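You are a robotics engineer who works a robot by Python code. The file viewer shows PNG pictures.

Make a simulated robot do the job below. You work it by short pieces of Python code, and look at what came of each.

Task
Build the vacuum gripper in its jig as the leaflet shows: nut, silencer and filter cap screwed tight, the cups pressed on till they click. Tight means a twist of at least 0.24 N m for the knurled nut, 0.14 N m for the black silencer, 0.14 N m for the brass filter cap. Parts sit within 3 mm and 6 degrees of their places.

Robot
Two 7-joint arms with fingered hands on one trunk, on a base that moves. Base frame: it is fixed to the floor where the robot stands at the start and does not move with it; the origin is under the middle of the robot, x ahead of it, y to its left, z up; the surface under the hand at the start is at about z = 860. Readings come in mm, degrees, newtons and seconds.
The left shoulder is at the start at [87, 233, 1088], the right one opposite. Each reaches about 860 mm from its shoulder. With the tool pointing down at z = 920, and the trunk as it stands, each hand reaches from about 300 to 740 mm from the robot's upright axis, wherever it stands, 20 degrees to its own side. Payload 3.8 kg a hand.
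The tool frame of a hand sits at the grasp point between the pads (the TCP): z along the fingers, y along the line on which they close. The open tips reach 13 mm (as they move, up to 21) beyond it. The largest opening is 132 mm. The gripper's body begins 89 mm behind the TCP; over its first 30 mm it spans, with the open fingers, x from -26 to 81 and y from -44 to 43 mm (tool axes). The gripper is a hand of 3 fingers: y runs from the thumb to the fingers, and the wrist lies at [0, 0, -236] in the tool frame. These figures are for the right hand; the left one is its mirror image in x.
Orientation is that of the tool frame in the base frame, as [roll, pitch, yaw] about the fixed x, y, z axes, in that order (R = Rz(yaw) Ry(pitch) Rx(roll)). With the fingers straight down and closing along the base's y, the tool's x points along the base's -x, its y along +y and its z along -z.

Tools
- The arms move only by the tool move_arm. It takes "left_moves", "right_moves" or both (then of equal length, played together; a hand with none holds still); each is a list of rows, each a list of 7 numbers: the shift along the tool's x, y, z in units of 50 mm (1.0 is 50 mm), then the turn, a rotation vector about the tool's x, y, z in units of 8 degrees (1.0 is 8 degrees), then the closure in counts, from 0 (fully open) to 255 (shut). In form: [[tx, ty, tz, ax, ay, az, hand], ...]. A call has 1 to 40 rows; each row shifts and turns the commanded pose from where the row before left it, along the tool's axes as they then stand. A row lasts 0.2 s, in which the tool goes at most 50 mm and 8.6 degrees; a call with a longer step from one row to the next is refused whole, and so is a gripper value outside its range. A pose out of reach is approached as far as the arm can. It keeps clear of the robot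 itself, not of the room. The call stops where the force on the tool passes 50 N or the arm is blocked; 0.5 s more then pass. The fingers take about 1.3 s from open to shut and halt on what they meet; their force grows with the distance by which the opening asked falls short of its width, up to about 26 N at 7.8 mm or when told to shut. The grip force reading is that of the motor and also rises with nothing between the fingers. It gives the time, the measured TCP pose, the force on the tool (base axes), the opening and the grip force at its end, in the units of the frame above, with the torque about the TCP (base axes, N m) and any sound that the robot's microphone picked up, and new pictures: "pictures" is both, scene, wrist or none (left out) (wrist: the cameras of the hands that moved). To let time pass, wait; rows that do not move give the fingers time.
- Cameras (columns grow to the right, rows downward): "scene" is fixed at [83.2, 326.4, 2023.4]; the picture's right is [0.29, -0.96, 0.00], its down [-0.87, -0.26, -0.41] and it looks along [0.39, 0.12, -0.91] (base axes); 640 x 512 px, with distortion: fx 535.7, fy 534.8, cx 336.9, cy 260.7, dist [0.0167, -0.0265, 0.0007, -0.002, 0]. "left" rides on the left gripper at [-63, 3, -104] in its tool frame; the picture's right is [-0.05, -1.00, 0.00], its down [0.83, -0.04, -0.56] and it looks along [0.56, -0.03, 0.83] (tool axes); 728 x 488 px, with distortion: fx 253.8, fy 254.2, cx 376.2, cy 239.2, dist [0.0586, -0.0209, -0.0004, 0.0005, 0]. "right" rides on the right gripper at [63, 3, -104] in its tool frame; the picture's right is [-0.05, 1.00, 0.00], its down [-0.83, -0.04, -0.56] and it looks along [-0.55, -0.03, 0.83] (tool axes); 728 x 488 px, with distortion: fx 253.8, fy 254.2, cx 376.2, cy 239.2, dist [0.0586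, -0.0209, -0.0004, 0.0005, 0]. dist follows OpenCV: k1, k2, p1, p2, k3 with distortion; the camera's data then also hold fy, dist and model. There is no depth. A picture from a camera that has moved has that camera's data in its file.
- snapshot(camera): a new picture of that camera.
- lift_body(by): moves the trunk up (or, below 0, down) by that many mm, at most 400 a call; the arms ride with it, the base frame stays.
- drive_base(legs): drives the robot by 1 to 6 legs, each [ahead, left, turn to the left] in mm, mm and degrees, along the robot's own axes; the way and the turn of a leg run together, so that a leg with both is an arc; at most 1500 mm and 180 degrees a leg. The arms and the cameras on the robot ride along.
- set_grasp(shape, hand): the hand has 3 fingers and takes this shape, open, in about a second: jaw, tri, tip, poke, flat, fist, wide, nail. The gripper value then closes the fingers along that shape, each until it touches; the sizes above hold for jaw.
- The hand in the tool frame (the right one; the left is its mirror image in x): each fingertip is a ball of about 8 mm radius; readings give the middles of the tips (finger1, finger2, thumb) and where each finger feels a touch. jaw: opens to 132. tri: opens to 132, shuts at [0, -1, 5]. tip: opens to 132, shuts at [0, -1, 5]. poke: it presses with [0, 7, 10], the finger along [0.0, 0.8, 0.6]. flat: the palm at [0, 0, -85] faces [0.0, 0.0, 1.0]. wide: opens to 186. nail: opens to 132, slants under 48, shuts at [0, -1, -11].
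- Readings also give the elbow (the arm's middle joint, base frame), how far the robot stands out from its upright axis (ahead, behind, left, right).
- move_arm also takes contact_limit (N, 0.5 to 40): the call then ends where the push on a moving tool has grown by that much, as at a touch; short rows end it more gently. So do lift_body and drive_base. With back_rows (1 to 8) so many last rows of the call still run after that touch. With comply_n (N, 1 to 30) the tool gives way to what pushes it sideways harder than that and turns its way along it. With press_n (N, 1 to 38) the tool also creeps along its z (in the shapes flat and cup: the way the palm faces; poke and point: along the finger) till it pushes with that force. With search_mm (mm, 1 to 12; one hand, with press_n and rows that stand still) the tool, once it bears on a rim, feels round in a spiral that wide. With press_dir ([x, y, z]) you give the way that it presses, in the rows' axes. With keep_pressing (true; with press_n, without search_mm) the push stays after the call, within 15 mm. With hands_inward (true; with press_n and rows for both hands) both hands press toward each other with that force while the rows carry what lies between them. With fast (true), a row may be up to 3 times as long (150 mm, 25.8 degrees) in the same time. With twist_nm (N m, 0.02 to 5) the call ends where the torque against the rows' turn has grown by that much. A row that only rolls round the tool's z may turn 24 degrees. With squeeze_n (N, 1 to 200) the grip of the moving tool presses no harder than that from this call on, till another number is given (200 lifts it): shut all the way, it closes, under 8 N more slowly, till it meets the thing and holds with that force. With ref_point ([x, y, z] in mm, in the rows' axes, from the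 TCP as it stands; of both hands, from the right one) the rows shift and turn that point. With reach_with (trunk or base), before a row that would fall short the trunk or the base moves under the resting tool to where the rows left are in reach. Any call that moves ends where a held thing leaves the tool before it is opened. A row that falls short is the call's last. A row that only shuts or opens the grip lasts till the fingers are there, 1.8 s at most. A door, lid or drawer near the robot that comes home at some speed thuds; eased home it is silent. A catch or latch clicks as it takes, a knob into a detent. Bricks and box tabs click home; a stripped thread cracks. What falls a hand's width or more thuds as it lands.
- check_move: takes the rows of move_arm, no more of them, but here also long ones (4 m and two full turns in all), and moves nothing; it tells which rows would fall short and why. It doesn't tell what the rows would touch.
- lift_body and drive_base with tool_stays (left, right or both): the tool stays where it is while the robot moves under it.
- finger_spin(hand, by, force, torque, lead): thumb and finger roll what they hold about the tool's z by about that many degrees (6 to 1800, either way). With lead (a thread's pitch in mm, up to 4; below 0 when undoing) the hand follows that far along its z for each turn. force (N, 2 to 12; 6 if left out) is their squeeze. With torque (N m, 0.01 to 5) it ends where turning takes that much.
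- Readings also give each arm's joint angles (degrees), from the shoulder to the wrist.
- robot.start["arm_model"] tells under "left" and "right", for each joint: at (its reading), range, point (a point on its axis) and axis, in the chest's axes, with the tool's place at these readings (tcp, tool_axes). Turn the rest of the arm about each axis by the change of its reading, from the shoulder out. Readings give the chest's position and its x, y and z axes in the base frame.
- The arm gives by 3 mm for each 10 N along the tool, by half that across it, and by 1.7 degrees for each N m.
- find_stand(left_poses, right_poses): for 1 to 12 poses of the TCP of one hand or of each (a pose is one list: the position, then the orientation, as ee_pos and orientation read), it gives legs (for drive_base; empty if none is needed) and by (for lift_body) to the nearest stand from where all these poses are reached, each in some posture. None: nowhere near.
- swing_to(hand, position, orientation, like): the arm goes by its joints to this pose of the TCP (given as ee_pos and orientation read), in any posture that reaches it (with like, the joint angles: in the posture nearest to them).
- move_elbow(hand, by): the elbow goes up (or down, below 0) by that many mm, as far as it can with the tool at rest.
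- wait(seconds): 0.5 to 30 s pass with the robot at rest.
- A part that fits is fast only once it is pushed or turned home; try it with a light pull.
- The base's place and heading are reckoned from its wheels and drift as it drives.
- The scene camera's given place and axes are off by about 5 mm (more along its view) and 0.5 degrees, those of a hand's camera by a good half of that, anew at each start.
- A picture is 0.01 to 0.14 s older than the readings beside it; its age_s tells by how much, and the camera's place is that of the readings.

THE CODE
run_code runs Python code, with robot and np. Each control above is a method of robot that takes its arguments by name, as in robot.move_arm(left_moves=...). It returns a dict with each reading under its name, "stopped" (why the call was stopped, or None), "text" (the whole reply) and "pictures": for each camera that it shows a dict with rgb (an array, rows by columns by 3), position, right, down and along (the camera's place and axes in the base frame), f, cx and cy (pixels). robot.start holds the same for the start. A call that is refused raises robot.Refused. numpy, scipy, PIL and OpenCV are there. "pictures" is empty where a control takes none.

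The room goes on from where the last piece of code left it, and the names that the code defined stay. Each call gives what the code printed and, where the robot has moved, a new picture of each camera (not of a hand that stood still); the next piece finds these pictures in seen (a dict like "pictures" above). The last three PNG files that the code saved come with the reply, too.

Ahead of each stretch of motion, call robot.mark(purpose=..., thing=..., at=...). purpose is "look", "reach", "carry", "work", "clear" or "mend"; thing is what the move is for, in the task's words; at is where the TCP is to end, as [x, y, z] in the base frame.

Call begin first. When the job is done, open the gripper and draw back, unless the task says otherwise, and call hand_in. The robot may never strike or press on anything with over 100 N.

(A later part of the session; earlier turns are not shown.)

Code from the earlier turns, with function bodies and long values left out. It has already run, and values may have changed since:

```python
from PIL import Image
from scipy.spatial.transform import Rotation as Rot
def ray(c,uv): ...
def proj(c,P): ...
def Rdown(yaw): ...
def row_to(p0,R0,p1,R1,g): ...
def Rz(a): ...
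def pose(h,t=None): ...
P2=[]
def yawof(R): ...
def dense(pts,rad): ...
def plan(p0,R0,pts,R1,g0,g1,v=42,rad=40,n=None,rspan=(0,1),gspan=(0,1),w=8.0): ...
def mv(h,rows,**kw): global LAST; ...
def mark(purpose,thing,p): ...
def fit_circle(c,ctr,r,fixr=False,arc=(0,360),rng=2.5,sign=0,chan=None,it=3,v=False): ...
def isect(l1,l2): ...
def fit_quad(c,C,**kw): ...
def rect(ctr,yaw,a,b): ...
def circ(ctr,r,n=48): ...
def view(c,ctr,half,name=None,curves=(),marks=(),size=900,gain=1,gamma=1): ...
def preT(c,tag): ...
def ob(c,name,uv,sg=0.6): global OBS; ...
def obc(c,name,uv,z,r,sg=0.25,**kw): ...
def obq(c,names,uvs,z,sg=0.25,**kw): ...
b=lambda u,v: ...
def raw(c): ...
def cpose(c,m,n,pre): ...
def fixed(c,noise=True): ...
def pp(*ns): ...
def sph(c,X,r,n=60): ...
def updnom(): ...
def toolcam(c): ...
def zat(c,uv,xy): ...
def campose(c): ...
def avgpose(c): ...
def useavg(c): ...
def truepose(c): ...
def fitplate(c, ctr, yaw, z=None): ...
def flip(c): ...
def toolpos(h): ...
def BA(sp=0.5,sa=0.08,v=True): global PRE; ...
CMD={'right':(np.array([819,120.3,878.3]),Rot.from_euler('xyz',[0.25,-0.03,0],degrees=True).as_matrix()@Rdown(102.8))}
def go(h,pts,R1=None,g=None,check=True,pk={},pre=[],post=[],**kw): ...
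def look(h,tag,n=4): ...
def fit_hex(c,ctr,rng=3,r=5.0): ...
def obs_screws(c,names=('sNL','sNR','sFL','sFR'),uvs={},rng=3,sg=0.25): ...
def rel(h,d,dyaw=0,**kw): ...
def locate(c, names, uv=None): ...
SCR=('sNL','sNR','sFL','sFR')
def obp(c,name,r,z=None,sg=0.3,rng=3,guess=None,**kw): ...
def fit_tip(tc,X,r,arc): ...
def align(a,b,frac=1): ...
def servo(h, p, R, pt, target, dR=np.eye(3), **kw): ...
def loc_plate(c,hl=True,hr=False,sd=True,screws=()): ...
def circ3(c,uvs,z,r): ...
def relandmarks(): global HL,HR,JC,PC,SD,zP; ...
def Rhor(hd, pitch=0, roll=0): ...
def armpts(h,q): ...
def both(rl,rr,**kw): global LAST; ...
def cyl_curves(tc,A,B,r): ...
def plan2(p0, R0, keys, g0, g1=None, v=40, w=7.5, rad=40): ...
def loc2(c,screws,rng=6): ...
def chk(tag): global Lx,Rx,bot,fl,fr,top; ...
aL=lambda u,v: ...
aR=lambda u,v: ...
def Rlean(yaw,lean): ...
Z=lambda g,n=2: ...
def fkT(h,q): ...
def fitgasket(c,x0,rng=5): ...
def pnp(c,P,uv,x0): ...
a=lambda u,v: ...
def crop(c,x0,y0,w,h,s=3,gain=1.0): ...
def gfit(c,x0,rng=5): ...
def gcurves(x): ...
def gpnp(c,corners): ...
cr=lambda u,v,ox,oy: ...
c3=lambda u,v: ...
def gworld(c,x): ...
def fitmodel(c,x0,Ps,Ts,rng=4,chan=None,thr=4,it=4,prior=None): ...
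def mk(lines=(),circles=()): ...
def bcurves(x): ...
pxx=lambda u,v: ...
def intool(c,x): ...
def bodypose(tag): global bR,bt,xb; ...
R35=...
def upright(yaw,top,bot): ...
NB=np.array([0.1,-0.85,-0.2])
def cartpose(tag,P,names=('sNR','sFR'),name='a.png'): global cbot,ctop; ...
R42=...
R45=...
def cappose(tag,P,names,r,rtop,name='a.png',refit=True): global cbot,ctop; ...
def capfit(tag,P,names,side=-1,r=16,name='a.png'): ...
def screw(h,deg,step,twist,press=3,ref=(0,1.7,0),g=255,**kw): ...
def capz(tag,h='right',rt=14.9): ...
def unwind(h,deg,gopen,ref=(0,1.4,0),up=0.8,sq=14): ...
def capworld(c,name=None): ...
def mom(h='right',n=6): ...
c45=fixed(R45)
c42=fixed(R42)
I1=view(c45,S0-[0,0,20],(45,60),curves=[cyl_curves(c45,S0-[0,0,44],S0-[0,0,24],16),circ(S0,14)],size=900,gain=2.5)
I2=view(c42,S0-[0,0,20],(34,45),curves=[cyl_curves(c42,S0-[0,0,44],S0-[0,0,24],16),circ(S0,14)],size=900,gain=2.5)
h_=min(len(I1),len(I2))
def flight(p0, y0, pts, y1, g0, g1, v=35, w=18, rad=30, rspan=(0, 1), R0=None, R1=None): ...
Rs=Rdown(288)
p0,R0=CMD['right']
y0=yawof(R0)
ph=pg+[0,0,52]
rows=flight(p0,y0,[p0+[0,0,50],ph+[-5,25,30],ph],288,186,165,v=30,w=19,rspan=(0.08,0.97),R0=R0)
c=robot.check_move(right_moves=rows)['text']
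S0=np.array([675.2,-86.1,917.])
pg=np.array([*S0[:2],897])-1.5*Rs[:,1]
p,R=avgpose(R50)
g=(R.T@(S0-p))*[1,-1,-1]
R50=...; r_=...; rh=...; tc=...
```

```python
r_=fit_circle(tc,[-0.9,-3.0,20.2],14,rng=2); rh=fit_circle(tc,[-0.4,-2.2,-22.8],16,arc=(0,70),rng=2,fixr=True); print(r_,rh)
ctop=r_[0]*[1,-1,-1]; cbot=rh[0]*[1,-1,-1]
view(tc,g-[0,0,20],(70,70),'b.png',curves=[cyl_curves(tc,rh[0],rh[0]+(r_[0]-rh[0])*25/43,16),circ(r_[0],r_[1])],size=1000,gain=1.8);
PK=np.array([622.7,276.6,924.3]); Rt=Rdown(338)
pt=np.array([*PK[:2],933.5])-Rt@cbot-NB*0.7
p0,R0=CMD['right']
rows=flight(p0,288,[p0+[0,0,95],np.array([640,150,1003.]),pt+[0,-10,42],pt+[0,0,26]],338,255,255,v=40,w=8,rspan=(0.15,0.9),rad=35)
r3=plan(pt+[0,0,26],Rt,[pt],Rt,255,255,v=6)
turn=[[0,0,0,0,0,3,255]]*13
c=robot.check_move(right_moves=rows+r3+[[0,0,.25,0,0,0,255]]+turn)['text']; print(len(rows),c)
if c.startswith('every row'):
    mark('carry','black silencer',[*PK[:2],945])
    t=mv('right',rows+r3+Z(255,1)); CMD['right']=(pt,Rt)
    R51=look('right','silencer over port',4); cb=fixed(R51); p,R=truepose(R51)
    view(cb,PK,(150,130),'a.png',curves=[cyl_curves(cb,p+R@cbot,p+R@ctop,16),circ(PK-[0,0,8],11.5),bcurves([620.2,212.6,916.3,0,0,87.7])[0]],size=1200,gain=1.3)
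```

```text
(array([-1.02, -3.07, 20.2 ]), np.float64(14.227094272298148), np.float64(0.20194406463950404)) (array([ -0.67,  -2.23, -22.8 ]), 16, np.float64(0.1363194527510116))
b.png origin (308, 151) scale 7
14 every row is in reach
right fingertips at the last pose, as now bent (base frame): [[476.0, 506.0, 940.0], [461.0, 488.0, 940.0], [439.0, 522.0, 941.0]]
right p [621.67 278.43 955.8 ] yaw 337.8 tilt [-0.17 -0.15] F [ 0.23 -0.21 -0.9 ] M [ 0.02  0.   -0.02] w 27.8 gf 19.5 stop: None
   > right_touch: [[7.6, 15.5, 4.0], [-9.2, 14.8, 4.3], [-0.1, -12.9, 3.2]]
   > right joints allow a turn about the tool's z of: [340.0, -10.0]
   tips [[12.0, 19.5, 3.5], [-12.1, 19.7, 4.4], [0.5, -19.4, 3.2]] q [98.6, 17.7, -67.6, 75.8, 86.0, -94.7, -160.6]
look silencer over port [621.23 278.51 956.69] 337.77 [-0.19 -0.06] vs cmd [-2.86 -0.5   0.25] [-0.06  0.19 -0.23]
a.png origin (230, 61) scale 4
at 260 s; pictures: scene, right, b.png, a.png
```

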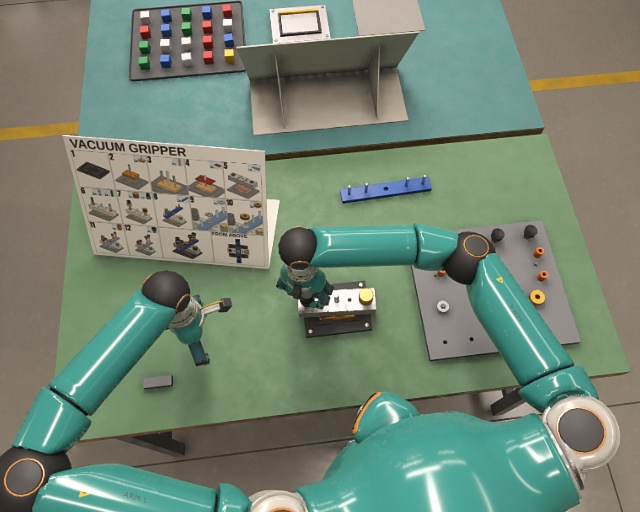

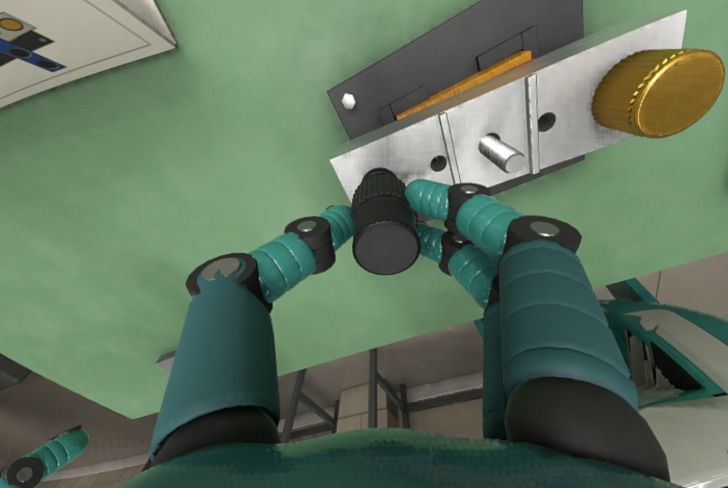

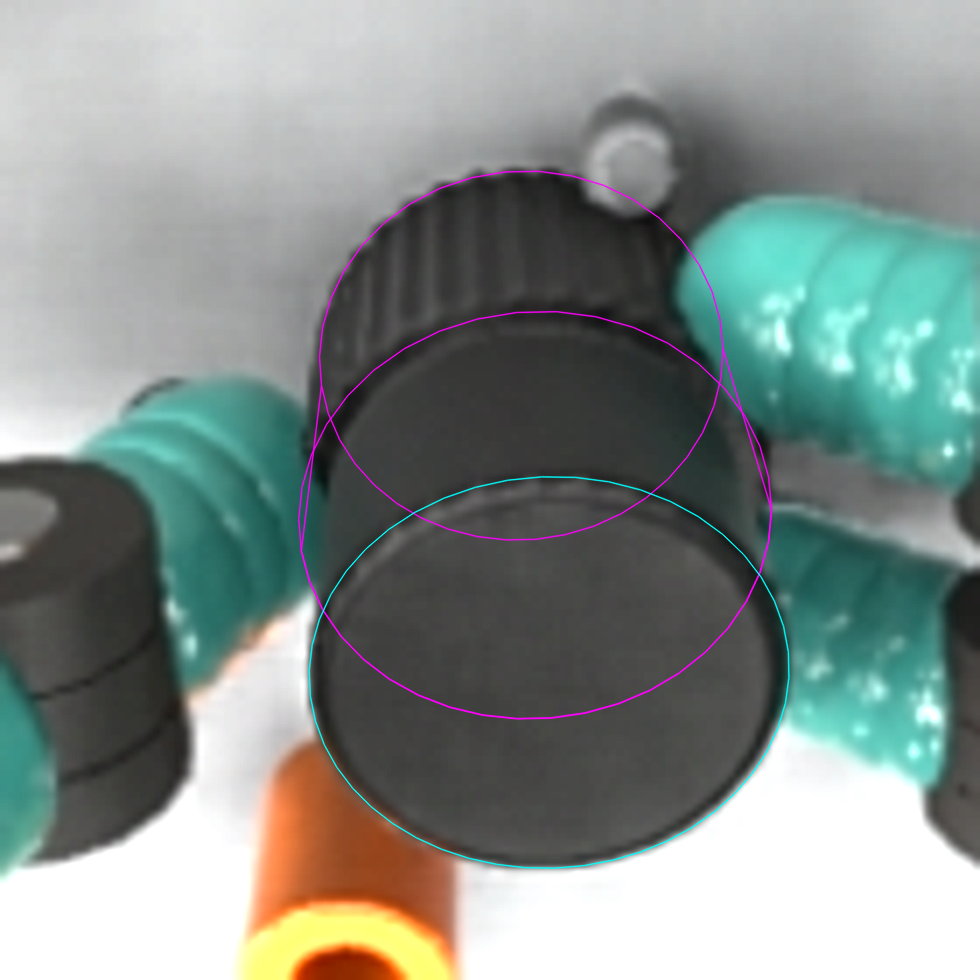

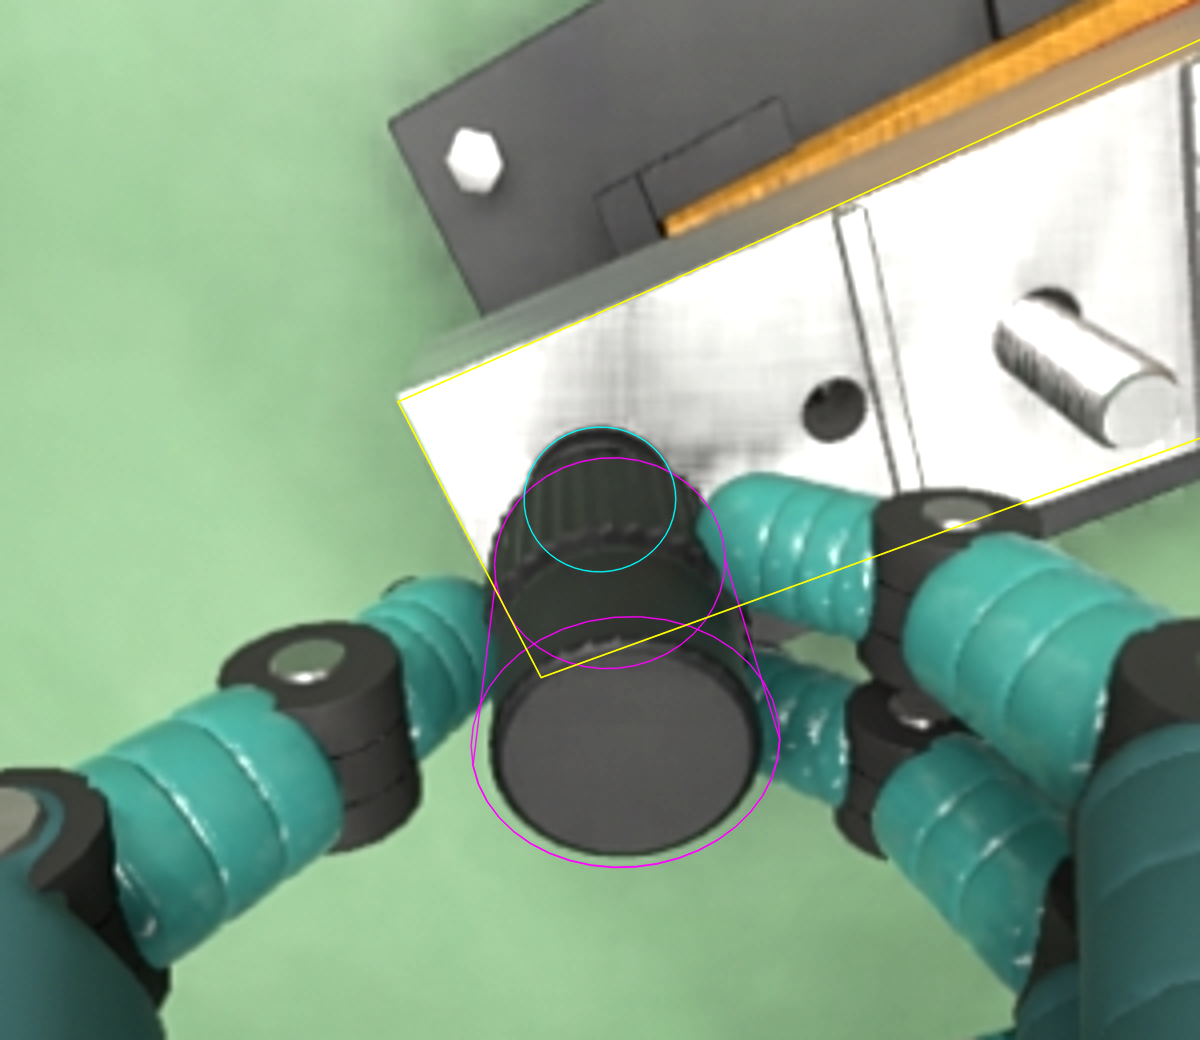

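```python
BE4=mk([((-80,-25,0),(82,-25,0),60),((85,-23,0),(85,2,0),16),((-35,25,0),(-5,25,0),10)],[((-28,0,0),4.55,12,(90,270)),((28,0,0),4.55,16)])
def silfit(tag,c=None,name='a.png'):
    global ctop,cbot
    c=c or look('right',tag,4); obs_screws(c,names=('sFL',),rng=4); locate(c,SCR); cb=fixed(c); p,R=truepose(c)
    x,e,n=fitmodel(cb,[620.5,212.8,916.5,0,0,88],*BE4,rng=4,prior=[3,3,.1,.01,.01,3]); Pn=x[:3]+Rz(x[5])@[64,0,8]
    tc=flip(toolcam(c)); r_=fit_circle(tc,ctop*[1,-1,-1],14.2,rng=2); print('top',r_)
    print('body',x,e,n,'port',Pn,'bottom',p+R@cbot,'off',p+R@cbot-Pn,'top off',p+R@ctop-Pn)
    view(cb,Pn+[0,0,10],(70,70),name,curves=[cyl_curves(cb,p+R@cbot,p+R@(cbot+(ctop-cbot)*25/43),16),circ(Pn-[0,0,8],11.5),bcurves(x)[0],circ(p+R@ctop,14.2)],size=1100,gain=1.6); return c,p,R,Pn
c,p,R,Pn=silfit('',R51)
```

```text
silencer over port sFL [-1.08 -0.14  0.  ] r 4.66 rms 0.10
n [ 0.86  0.11 -0.03  0.01 -0.05 -0.01] res [-0.21 -0.27]
top (array([-1.08, -3.  , 20.2 ]), np.float64(14.312886999155548), np.float64(0.09044790946141325))
body [620.36 212.63 916.74   0.    -0.    86.59] 0.083304675233622 110 port [624.18 276.52 924.74] bottom [620.66 276.81 933.82] off [-3.52  0.29  9.08] top off [-4.05 -0.32 52.09]
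a.png origin (310, 128) scale 8
at 260 s; pictures: a.png
```

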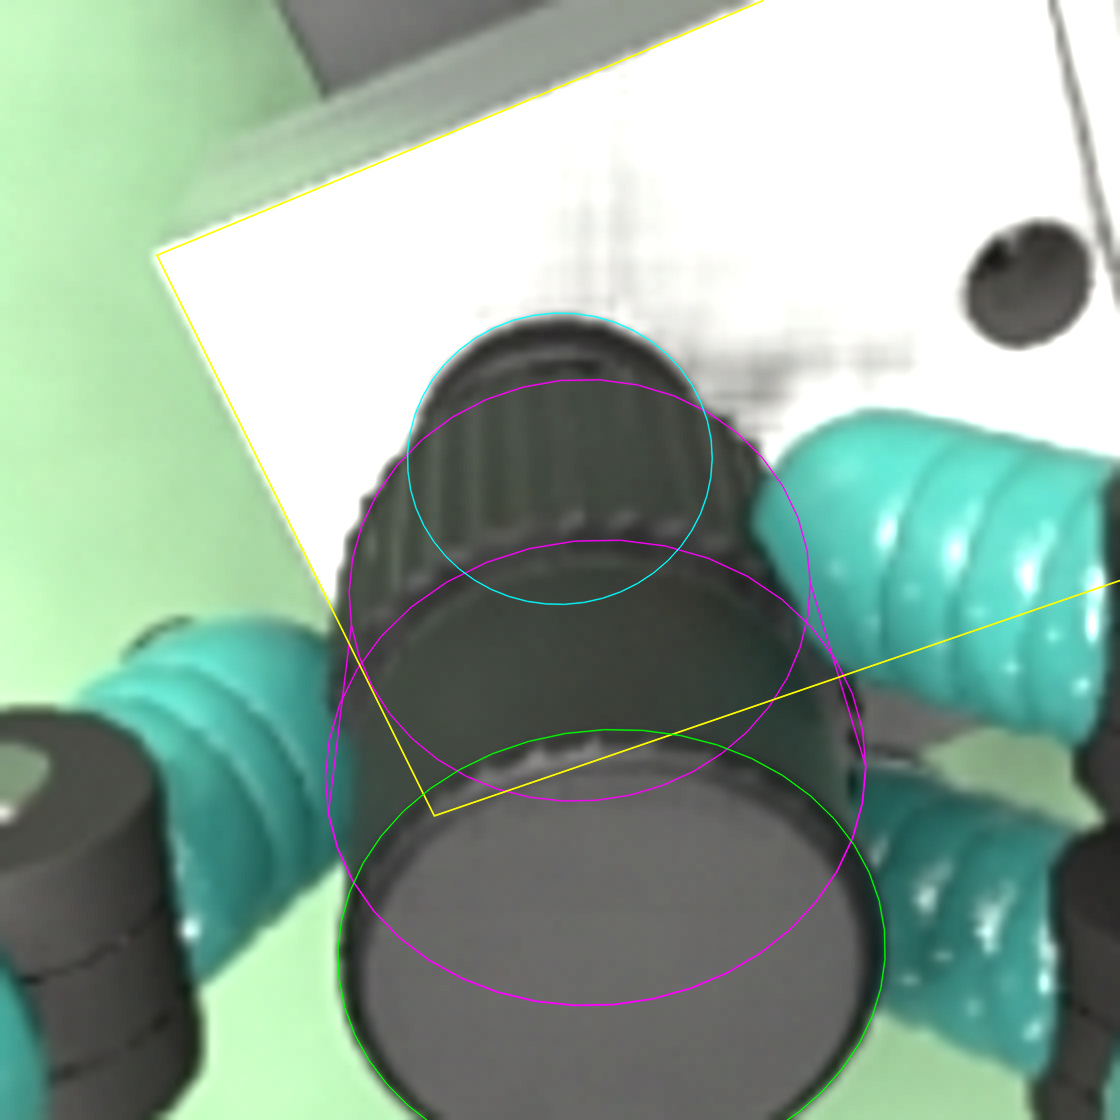

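```python
dR=align(R@(cbot-ctop),np.array([0,0,-1.]))
t=servo('right',p,R,cbot,Pn+[-2.0,-0.2,3.0],dR,pk=dict(n=4),post=Z(255,1))
c,p,R,Pn=silfit('silencer at port')
```

```text
right p [624.01 279.25 950.  ] yaw 337.8 tilt [-0.62 -0.72] F [ 1.04 -0.14 -0.8 ] M [ 0.01 -0.05 -0.01] w 27.3 gf 19.9 stop: None
   > right_touch: [[7.4, 15.8, 4.7], [-8.3, 15.5, 3.9], [-0.2, -12.8, 3.2]]
   > right joints allow a turn about the tool's z of: [340.0, -10.0]
   tips [[12.0, 19.5, 3.5], [-11.5, 20.1, 3.2], [0.5, -19.4, 3.2]] q [98.4, 16.7, -68.0, 73.7, 86.1, -94.8, -161.7]
look silencer at port [623.46 280.15 950.96] 337.77 [-0.71 -0.74] vs cmd [-2.43  1.31  0.65] [ 0.06 -0.01 -0.23]
silencer at port sFL [-0.85  1.26  0.  ] r 4.69 rms 0.11
n [ 0.68 -0.98 -0.16 -0.06 -0.04 -0.  ] res [ 0.27 -0.41]
top (array([-1.34, -2.78, 20.2 ]), np.float64(14.07602754108631), np.float64(0.16706356601533948))
body [620.39 212.53 917.7   -0.    -0.    86.61] 0.10083130286259742 112 port [624.18 276.42 925.7 ] bottom [622.48 276.94 927.98] off [-1.69  0.52  2.28] top off [-1.83  0.47 45.29]
a.png origin (312, 136) scale 8
at 261 s; pictures: scene, right, a.png
```

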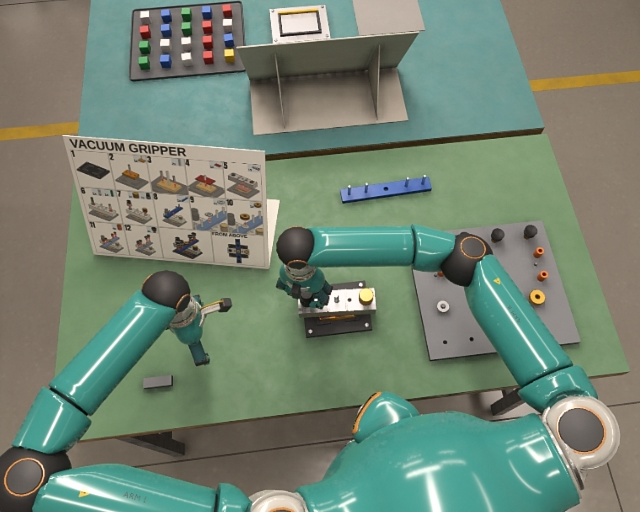

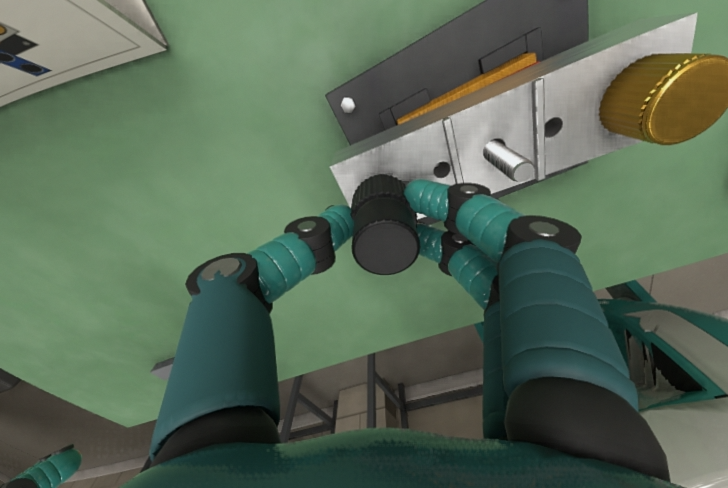

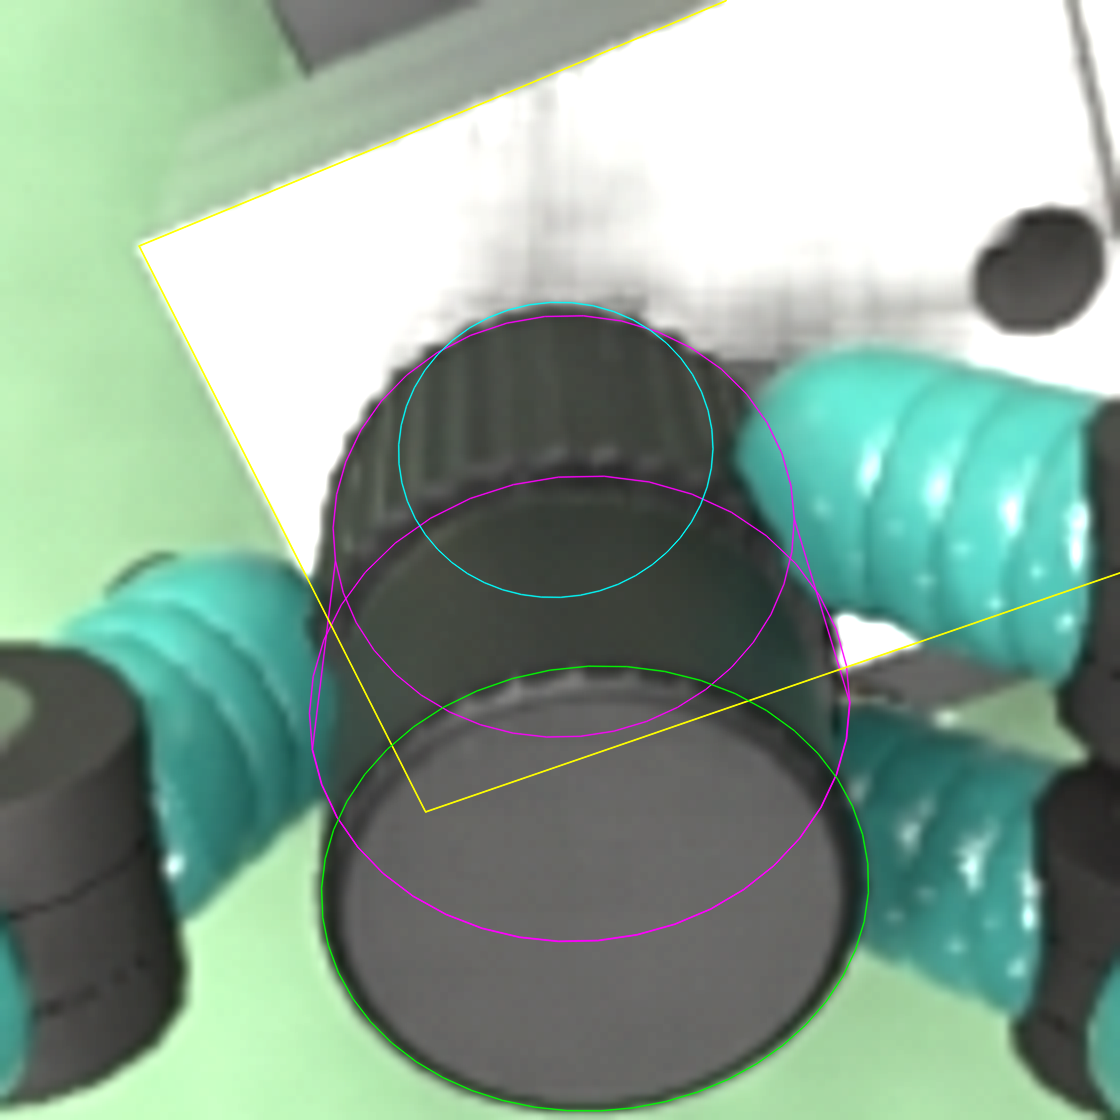

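```python
p_,R_=CMD['right']; q=p_+[1.0,-0.2,0]
t=go('right',[q+[0,0,-0.5],q+[0,0,-11]],pk=dict(v=1.3,rad=0.2),contact_limit=3.0)
c,p,R,Pn=silfit('silencer set')
```

```text
right p [625.27 278.89 943.9 ] yaw 337.8 tilt [-0.62 -0.72] F [-0.46 -0.78  1.1 ] M [-0.01 -0.01  0.01] w 27.4 gf 19.8 stop: stopped in row 10 (right hand): the force on the tool changed by as much as was asked; the commanded pose now lies on the row's line, as far along as the tool got
   > right_touch: [[8.3, 15.2, 3.8], [-8.9, 15.1, 4.0], [0.2, -12.7, 2.7]]
   > right joints allow a turn about the tool's z of: [340.0, -10.0]
   > stopped in row 10 (right hand): the force on the tool changed by as much as was asked; the commanded pose now lies on the row's line, as far along as the tool got
   tips [[12.0, 19.5, 3.5], [-11.5, 20.1, 3.2], [0.5, -19.4, 3.2]] q [97.8, 16.6, -68.3, 73.7, 85.5, -94.3, -161.8]
   CMD reset
look silencer set [624.66 279.06 944.  ] 337.78 [-0.67 -0.79] vs cmd [-0.61  0.16  0.1 ] [-0.07  0.05 -0.02]
silencer set sFL [-0.17  0.49  0.  ] r 4.70 rms 0.11
n [ 0.14 -0.39 -0.06 -0.02 -0.01  0.  ] res [ 0.13 -0.12]
top (array([-1.46, -2.6 , 20.2 ]), np.float64(14.195172414261307), np.float64(0.19133746963364867))
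body [620.47 212.49 917.53  -0.     0.    86.54] 0.09742247963654484 109 port [624.33 276.37 925.53] bottom [623.08 276.5  921.17] off [-1.25  0.13 -4.36] top off [-1.39  0.09 38.65]
a.png origin (312, 143) scale 8
at 263 s; pictures: scene, right, a.png
```

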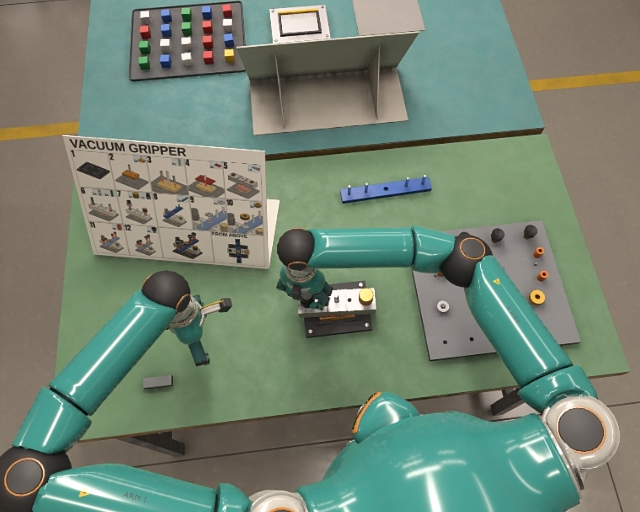

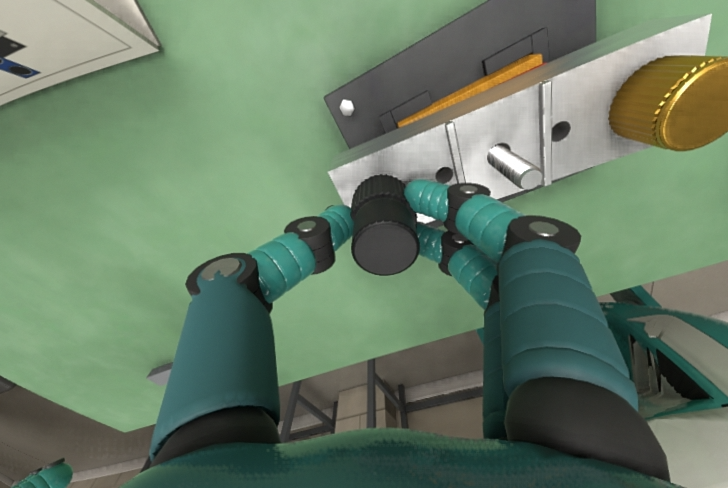

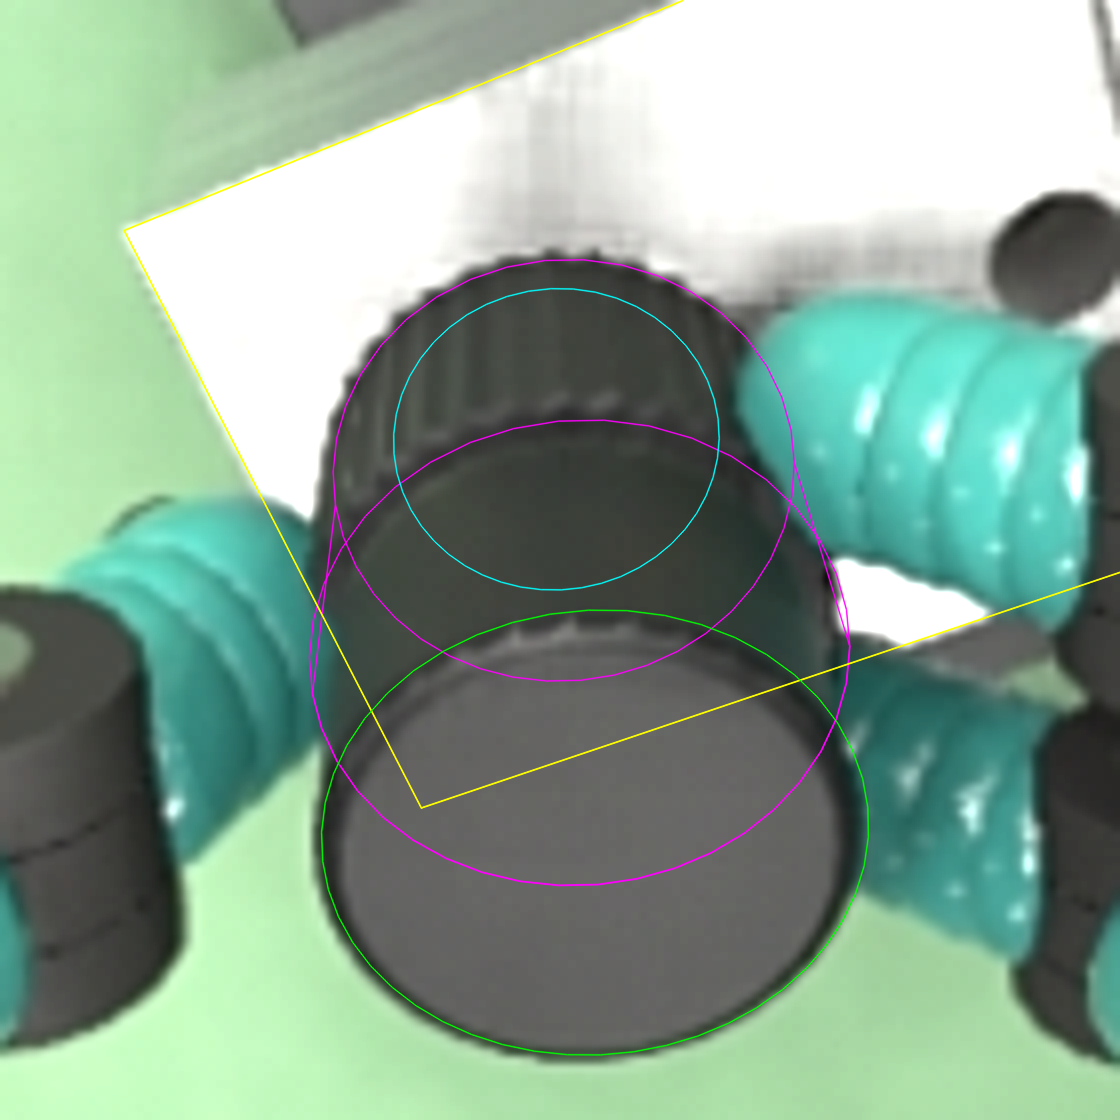

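```python
mark('work','black silencer',[624.5,278,939])
t=screw('right',320,16,0.2,ref=(-0.5,2.2,0),squeeze_n=16)
c=capz('sil 320',rt=14.2)
```

```text
right p [623.49 278.82 942.7 ] yaw 17.7 tilt [-0.74 -0.65] F [-2.36 -1.35  3.1 ] M [0.02 0.01 0.05] w 26.0 gf 15.8 stop: None
   > right_touch: [[7.3, 15.1, 5.0], [-8.8, 15.2, 4.3], [1.0, -14.2, 2.6]]
   > right joints allow a turn about the tool's z of: [20.0, -330.0]
   tips [[12.3, 19.9, 5.0], [-11.8, 20.5, 4.9], [0.3, -21.2, 2.5]] q [83.0, 6.0, -43.2, 73.4, 58.8, -113.4, 152.0]
turned 320.1 (q7 313.8) sank 1.20 ['right_moment: [0.01, 0.02, 0.05]']
look sil 320 [622.58 279.13 943.14] 17.67 [-0.75 -0.66] vs cmd [-0.91  0.31  0.44] [-0.    0.01 -0.03]
  top in tool (array([-1.54, -2.11, 20.2 ]), np.float64(14.280327499375561), np.float64(0.0696871562916404))
at 268 s; pictures: scene, right
```

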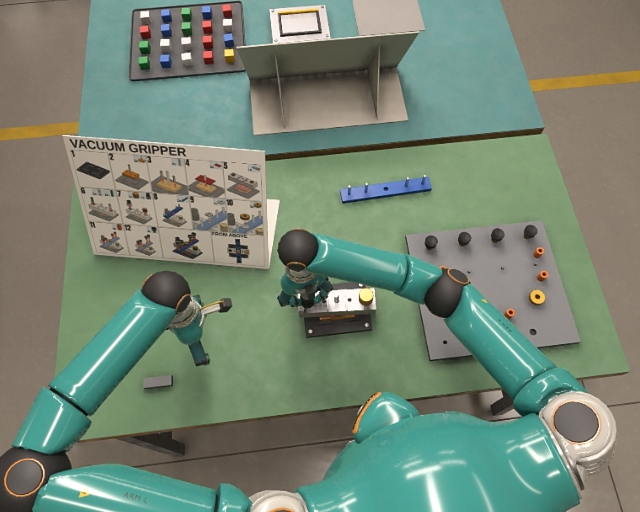

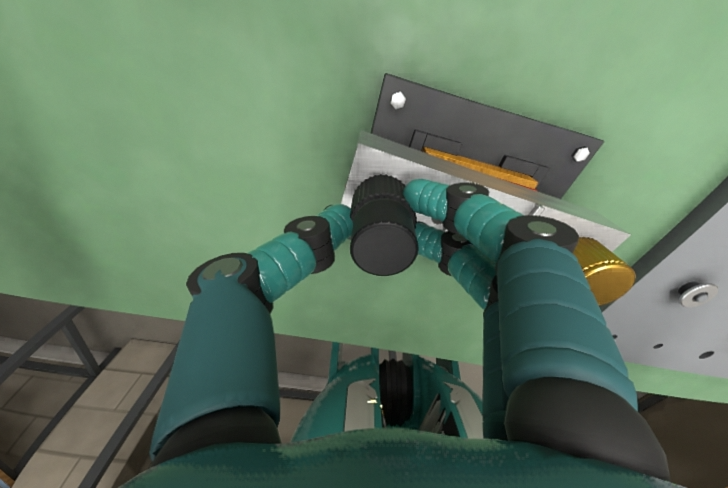

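```python
t=unwind('right',315,186,ref=(-0.5,1.8,0),up=0.5,sq=16)
t=screw('right',320,13.4,0.2,ref=(-0.3,1.8,0))
c=capz('sil 640',rt=14.2)
```

```text
right p [626.59 278.41 942.1 ] yaw 333.0 tilt [-0.72 -1.2 ] F [-0.41  0.07  0.2 ] M [-0.03  0.03 -0.01] w 25.7 gf 13.5 stop: None
   > right_touch: [[8.0, 15.1, 5.1], [-8.5, 16.1, 4.9], [-1.2, -14.2, 3.4]]
   > right joints allow a turn about the tool's z of: [330.0, -10.0]
   tips [[12.3, 19.9, 5.0], [-12.5, 21.0, 5.0], [0.3, -21.2, 2.5]] q [98.0, 16.6, -68.7, 73.5, 85.5, -94.3, -157.1]
right p [624.71 278.38 941.  ] yaw 13.0 tilt [-0.62 -0.86] F [0.88 0.26 1.9 ] M [-0.01 -0.01  0.01] w 27.5 gf 15.4 stop: None
   > right_touch: [[8.4, 13.8, 3.7], [-8.1, 15.5, 5.1], [-1.4, -14.3, 2.6]]
   > right joints allow a turn about the tool's z of: [10.0, -330.0]
   tips [[12.1, 18.7, 4.2], [-12.3, 20.8, 4.9], [0.3, -21.2, 2.5]] q [82.9, 6.0, -43.3, 73.3, 58.4, -113.2, 156.5]
turned 320.0 (q7 313.6) sank 1.10 ['right_moment: [-0.01, -0.01, 0.01]']
look sil 640 [624.89 278.66 940.64] 12.97 [-0.56 -0.83] vs cmd [ 0.18  0.28 -0.36] [ 0.03 -0.06 -0.03]
  top in tool (array([-3.73, -1.88, 20.2 ]), np.float64(14.073257002603379), np.float64(0.20714991174393527))
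at 279 s; pictures: scene, right
```

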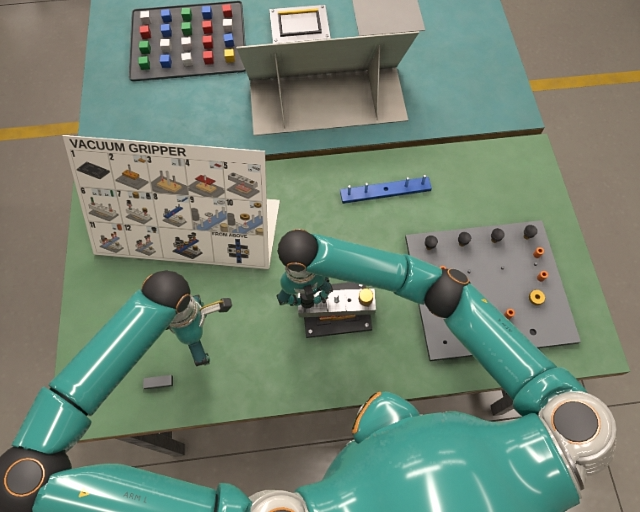

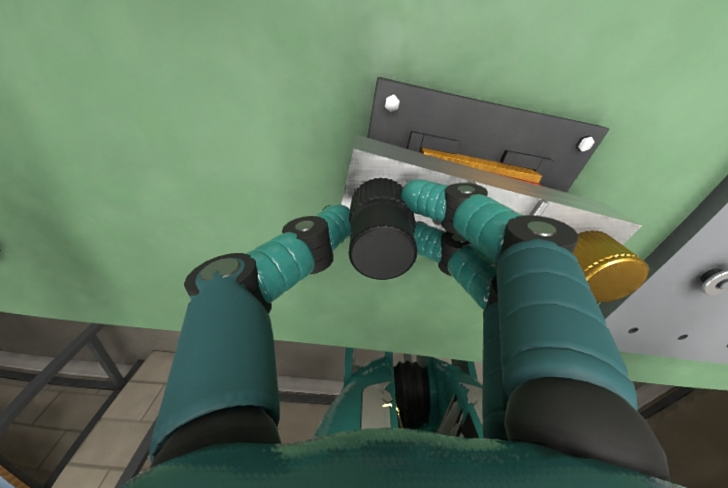

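```python
BE5=mk([((-80,-25,0),(82,-25,0),60),((85,-23,0),(85,2,0),16)])
def silworld(c,names,name=None):
    obs_screws(c,names=names,rng=4); locate(c,SCR); cb=fixed(c)
    x,e,n=fitmodel(cb,[620.4,212.6,916.6,0,0,86.8],*BE5,rng=4,prior=[3,3,.003,.003,.003,3]); Pn=x[:3]+Rz(x[5])@[64,0,0]; print(c['tag'],'body',x,e,n)
    p,R=truepose(c); tc=flip(toolcam(c)); o=cb['position']
    def onaxis(uv):
        d=ray(cb,[uv])[0]; s=((Pn-o)[:2]@d[:2])/(d[:2]@d[:2]); return o+s*d
    r_=fit_circle(tc,[-2.5,-2.1,20.2],14.2,rng=4); top=onaxis(proj(tc,r_[0]))
    rb=fit_circle(tc,[-0.8,-1.8,-22.8],16.2,arc=(-20,70),rng=3,fixr=True); bot=onaxis(proj(tc,rb[0]))
    print('   top',top,'bottom',bot,'axis',Pn,'hand',p, 'rb',rb[0],'rt',r_[0])
    if name: view(cb,Pn+[0,0,20],(60,60),name,curves=[cyl_curves(cb,bot,bot+[0,0,25],16),circ(top,14.2),circ(Pn,16),bcurves(x)[0]],size=1000,gain=1.6)
cs=[c_ for c_ in P2 if c_['tag'] in('silencer set','sil 320','sil 640')]
silworld(cs[0],('sFL',)); silworld(cs[1],('sFL','sFR'),'a.png'); silworld(cs[2],('sFL','sFR'),'b.png')
```

```text
silencer set sFL [-0.01  0.02  0.  ] r 4.71 rms 0.11
n [ 0.14 -0.38 -0.06 -0.02 -0.01  0.  ] res [ 0.12 -0.12]
silencer set body [620.25 212.77 916.6    0.    -0.    86.54] 0.09566113907936286 74
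   top [624.07 276.56 966.36] bottom [624.03 276.43 922.7 ] axis [624.11 276.65 916.6 ] hand [624.82 278.63 943.93] rb [ -0.52  -1.97 -22.8 ] rt [-1.62 -2.61 20.2 ]
sil 320 sFL [-1.15  0.33  0.  ] r 4.72 rms 0.09
sil 320 sFR [-1.49 -0.12  0.  ] r 4.84 rms 0.10
n [ 0.97 -0.32 -0.38  0.01 -0.05  0.08] res [ 0.23  0.38 -0.01 -0.85]
sil 320 body [619.98 212.87 916.6   -0.    -0.    86.3 ] 0.09961857845278264 73
   top [624.06 276.87 964.81] bottom [624.09 276.77 921.42] axis [624.1  276.74 916.6 ] hand [623.67 278.73 942.7 ] rb [ -0.59  -1.84 -22.8 ] rt [-1.91 -2.05 20.2 ]
a.png origin (322, 157) scale 8
sil 640 sFL [-0.57 -0.76  0.  ] r 4.69 rms 0.09
sil 640 sFR [-2.91 -1.32  0.  ] r 4.84 rms 0.11
n [ 0.83  0.6  -0.14  0.08 -0.04  0.49] res [-1.1   4.01  0.9  -4.75]
sil 640 body [619.73 213.52 916.6    0.    -0.    85.32] 0.10014645580420545 72
   top [624.94 277.36 963.69] bottom [624.93 277.38 920.  ] axis [624.95 277.31 916.6 ] hand [625.92 278.89 940.43] rb [ -2.21  -0.99 -22.8 ] rt [-3.87 -1.48 20.2 ]
b.png origin (321, 161) scale 8
at 279 s; pictures: a.png, b.png
```

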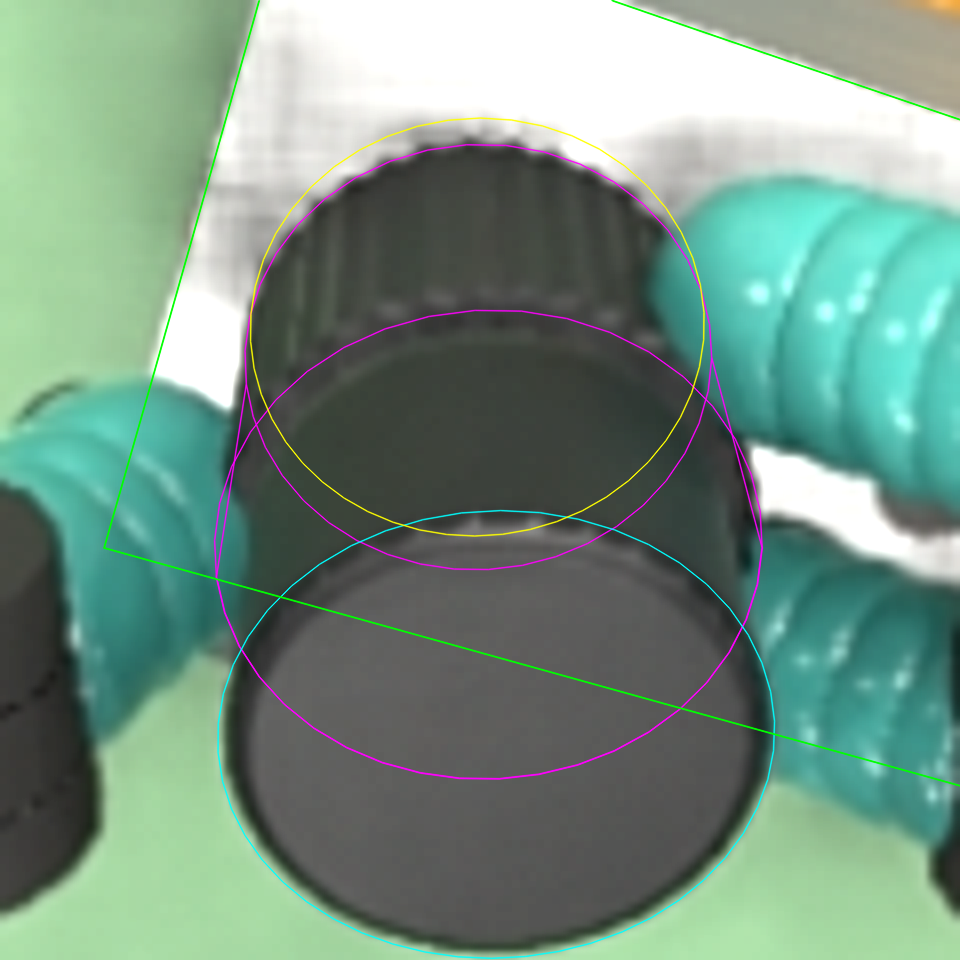

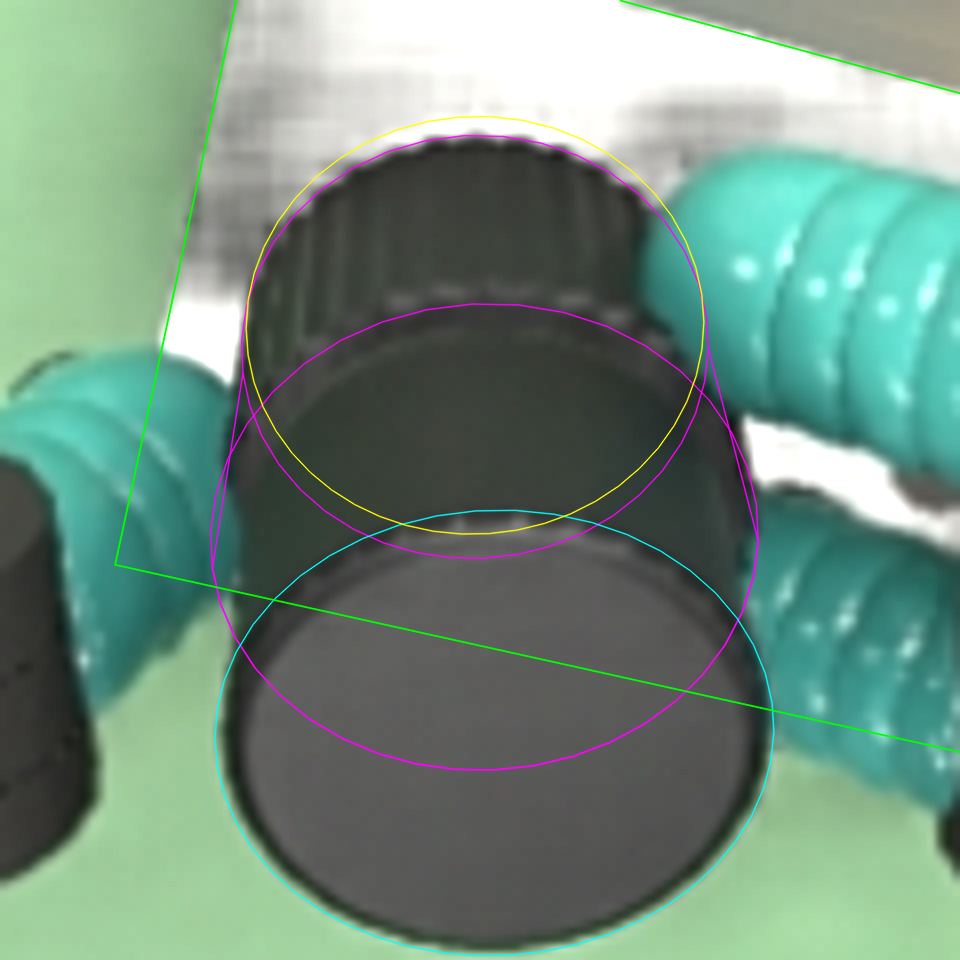

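```python
def regrip(h,deg,gopen,axis_t,up=1.0,sq=10,ref=(0,1.6,0),close=True):
    # axis_t: the part's axis in the tool frame now; the hand centres on it and levels while it opens
    p,R=avgpose(P2[-1]); y=yawof(R); A=p+R@np.array([axis_t[0],axis_t[1],0.]); Rn=Rdown(y); pn=A-Rn@np.array(ref,float)+[0,0,up]
    r0=[[0,0,0,0,0,0,gopen],[float(v) for v in row_to(p,R,pn,Rn,gopen)]]
    n=int(np.ceil(deg/23.))+1; k=np.minimum(np.minimum(np.arange(n)+1.1,n-np.arange(n)+.1)/2.0,1); a=deg*k/k.sum()
    rows=r0+[[0,0,0,0,0,-float(x)/8,gopen] for x in a]
    t=mv(h,rows,ref_point=list(ref)); CMD[h]=pose(h); return t
def closeon(h,axis_t,sq,ref=(0,1.6),g0=186):
    d=np.array(axis_t[:2])-np.array(ref); d=d*0.75 if np.linalg.norm(d)>0.9 else d*0
    t=mv(h,[[d[0]/50,d[1]/50,0,0,0,0,g0+8]]+[[0,0,0,0,0,0,g] for g in (g0+25,255,255)],squeeze_n=sq); CMD[h]=pose(h); return t
def silaxis(tag,zb):
    # zb: height of the silencer's foot; returns its axis in the tool frame at the grip
    c=look('right',tag,4); p,R=avgpose(c); tc=flip(toolcam(c))
    rt=fit_circle(tc,[-0.5,-1.6,zb+43.5-p[2]],14.2,rng=5); rt=fit_circle(tc,rt[0],14.2,rng=2)
    rb=fit_circle(tc,[rt[0][0],rt[0][1],zb-p[2]],16.2,arc=(-60,60),rng=3,fixr=True); a=(rt[0]+rb[0])/2*[1,-1,-1]
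    print('  top',rt,'foot',rb,'axis',a); return a
t=regrip('right',318,186,(-1.3,1.3),up=1.5)
a=silaxis('sil regrip 2',920.0)
t=closeon('right',a,10)
t=screw('right',322,16.1,0.2,ref=(0,1.6,0))
a=silaxis('sil 960',918.65)
```

```text
right p [624.5  278.15 940.5 ] yaw 331.1 tilt [-0.1  -0.18] F [-1.04  0.14  0.4 ] M [ 0.    0.01 -0.05] w 34.8 gf 0.1 stop: None
   > right joints allow a turn about the tool's z of: [330.0, -10.0]
   tips [[12.4, 25.5, 4.9], [-12.5, 24.7, 5.3], [0.1, -27.8, 4.1]] q [97.9, 17.4, -69.5, 75.2, 85.5, -92.8, -154.3]
look sil regrip 2 [624.04 278.47 939.87] 331.06 [-0.07 -0.22] vs cmd [-0.46  0.33 -0.63] [-0.05 -0.03 -0.04]
  top (array([-0.51, -1.58, 23.63]), np.float64(13.852632187118473), np.float64(0.15623159201664377)) foot (array([ -0.45,  -1.4 , -19.87]), 16.2, np.float64(0.16402500111093904)) axis [-0.48  1.49 -1.88]
right p [626.08 277.76 939.4 ] yaw 330.8 tilt [-0.01 -0.22] F [ 0.5   0.87 -0.9 ] M [ 0.   -0.02  0.  ] w 27.1 gf 10.0 stop: None
   > right_touch: [[8.5, 15.2, 4.6], [-9.2, 14.4, 4.2], [1.2, -12.9, 3.1]]
   > right joints allow a turn about the tool's z of: [330.0, -10.0]
   tips [[11.8, 19.5, 4.9], [-12.4, 20.2, 3.3], [-0.1, -19.9, 2.9]] q [97.8, 17.4, -69.5, 75.2, 85.4, -92.7, -154.1]
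right p [624.66 279.72 938.  ] yaw 8.6 tilt [-0.23  0.17] F [0.22 1.22 4.  ] M [-0.02  0.01  0.04] w 26.7 gf 9.9 stop: None
   > right_touch: [[7.6, 15.0, 4.4], [-9.2, 14.7, 5.5], [1.4, -13.8, 2.8]]
   > right joints allow a turn about the tool's z of: [10.0, -340.0]
   tips [[12.0, 20.4, 3.8], [-11.4, 20.2, 5.4], [-0.1, -19.9, 2.9]] q [82.0, 6.5, -43.5, 74.9, 58.2, -112.5, 161.5]
turned 322.2 (q7 315.6) sank 1.40 ['right_moment: [-0.02, 0.0, 0.04]']
look sil 960 [624.44 279.18 937.22] 8.59 [-0.16  0.13] vs cmd [-0.22 -0.54 -0.78] [-0.04 -0.07 -0.01]
  top (array([-0.27, -1.72, 24.93]), np.float64(13.724781646925637), np.float64(0.17528483704954234)) foot (array([ -0.34,  -1.8 , -18.57]), 16.2, np.float64(0.15820152341832888)) axis [-0.31  1.76 -3.18]
at 289 s; pictures: scene, right
```

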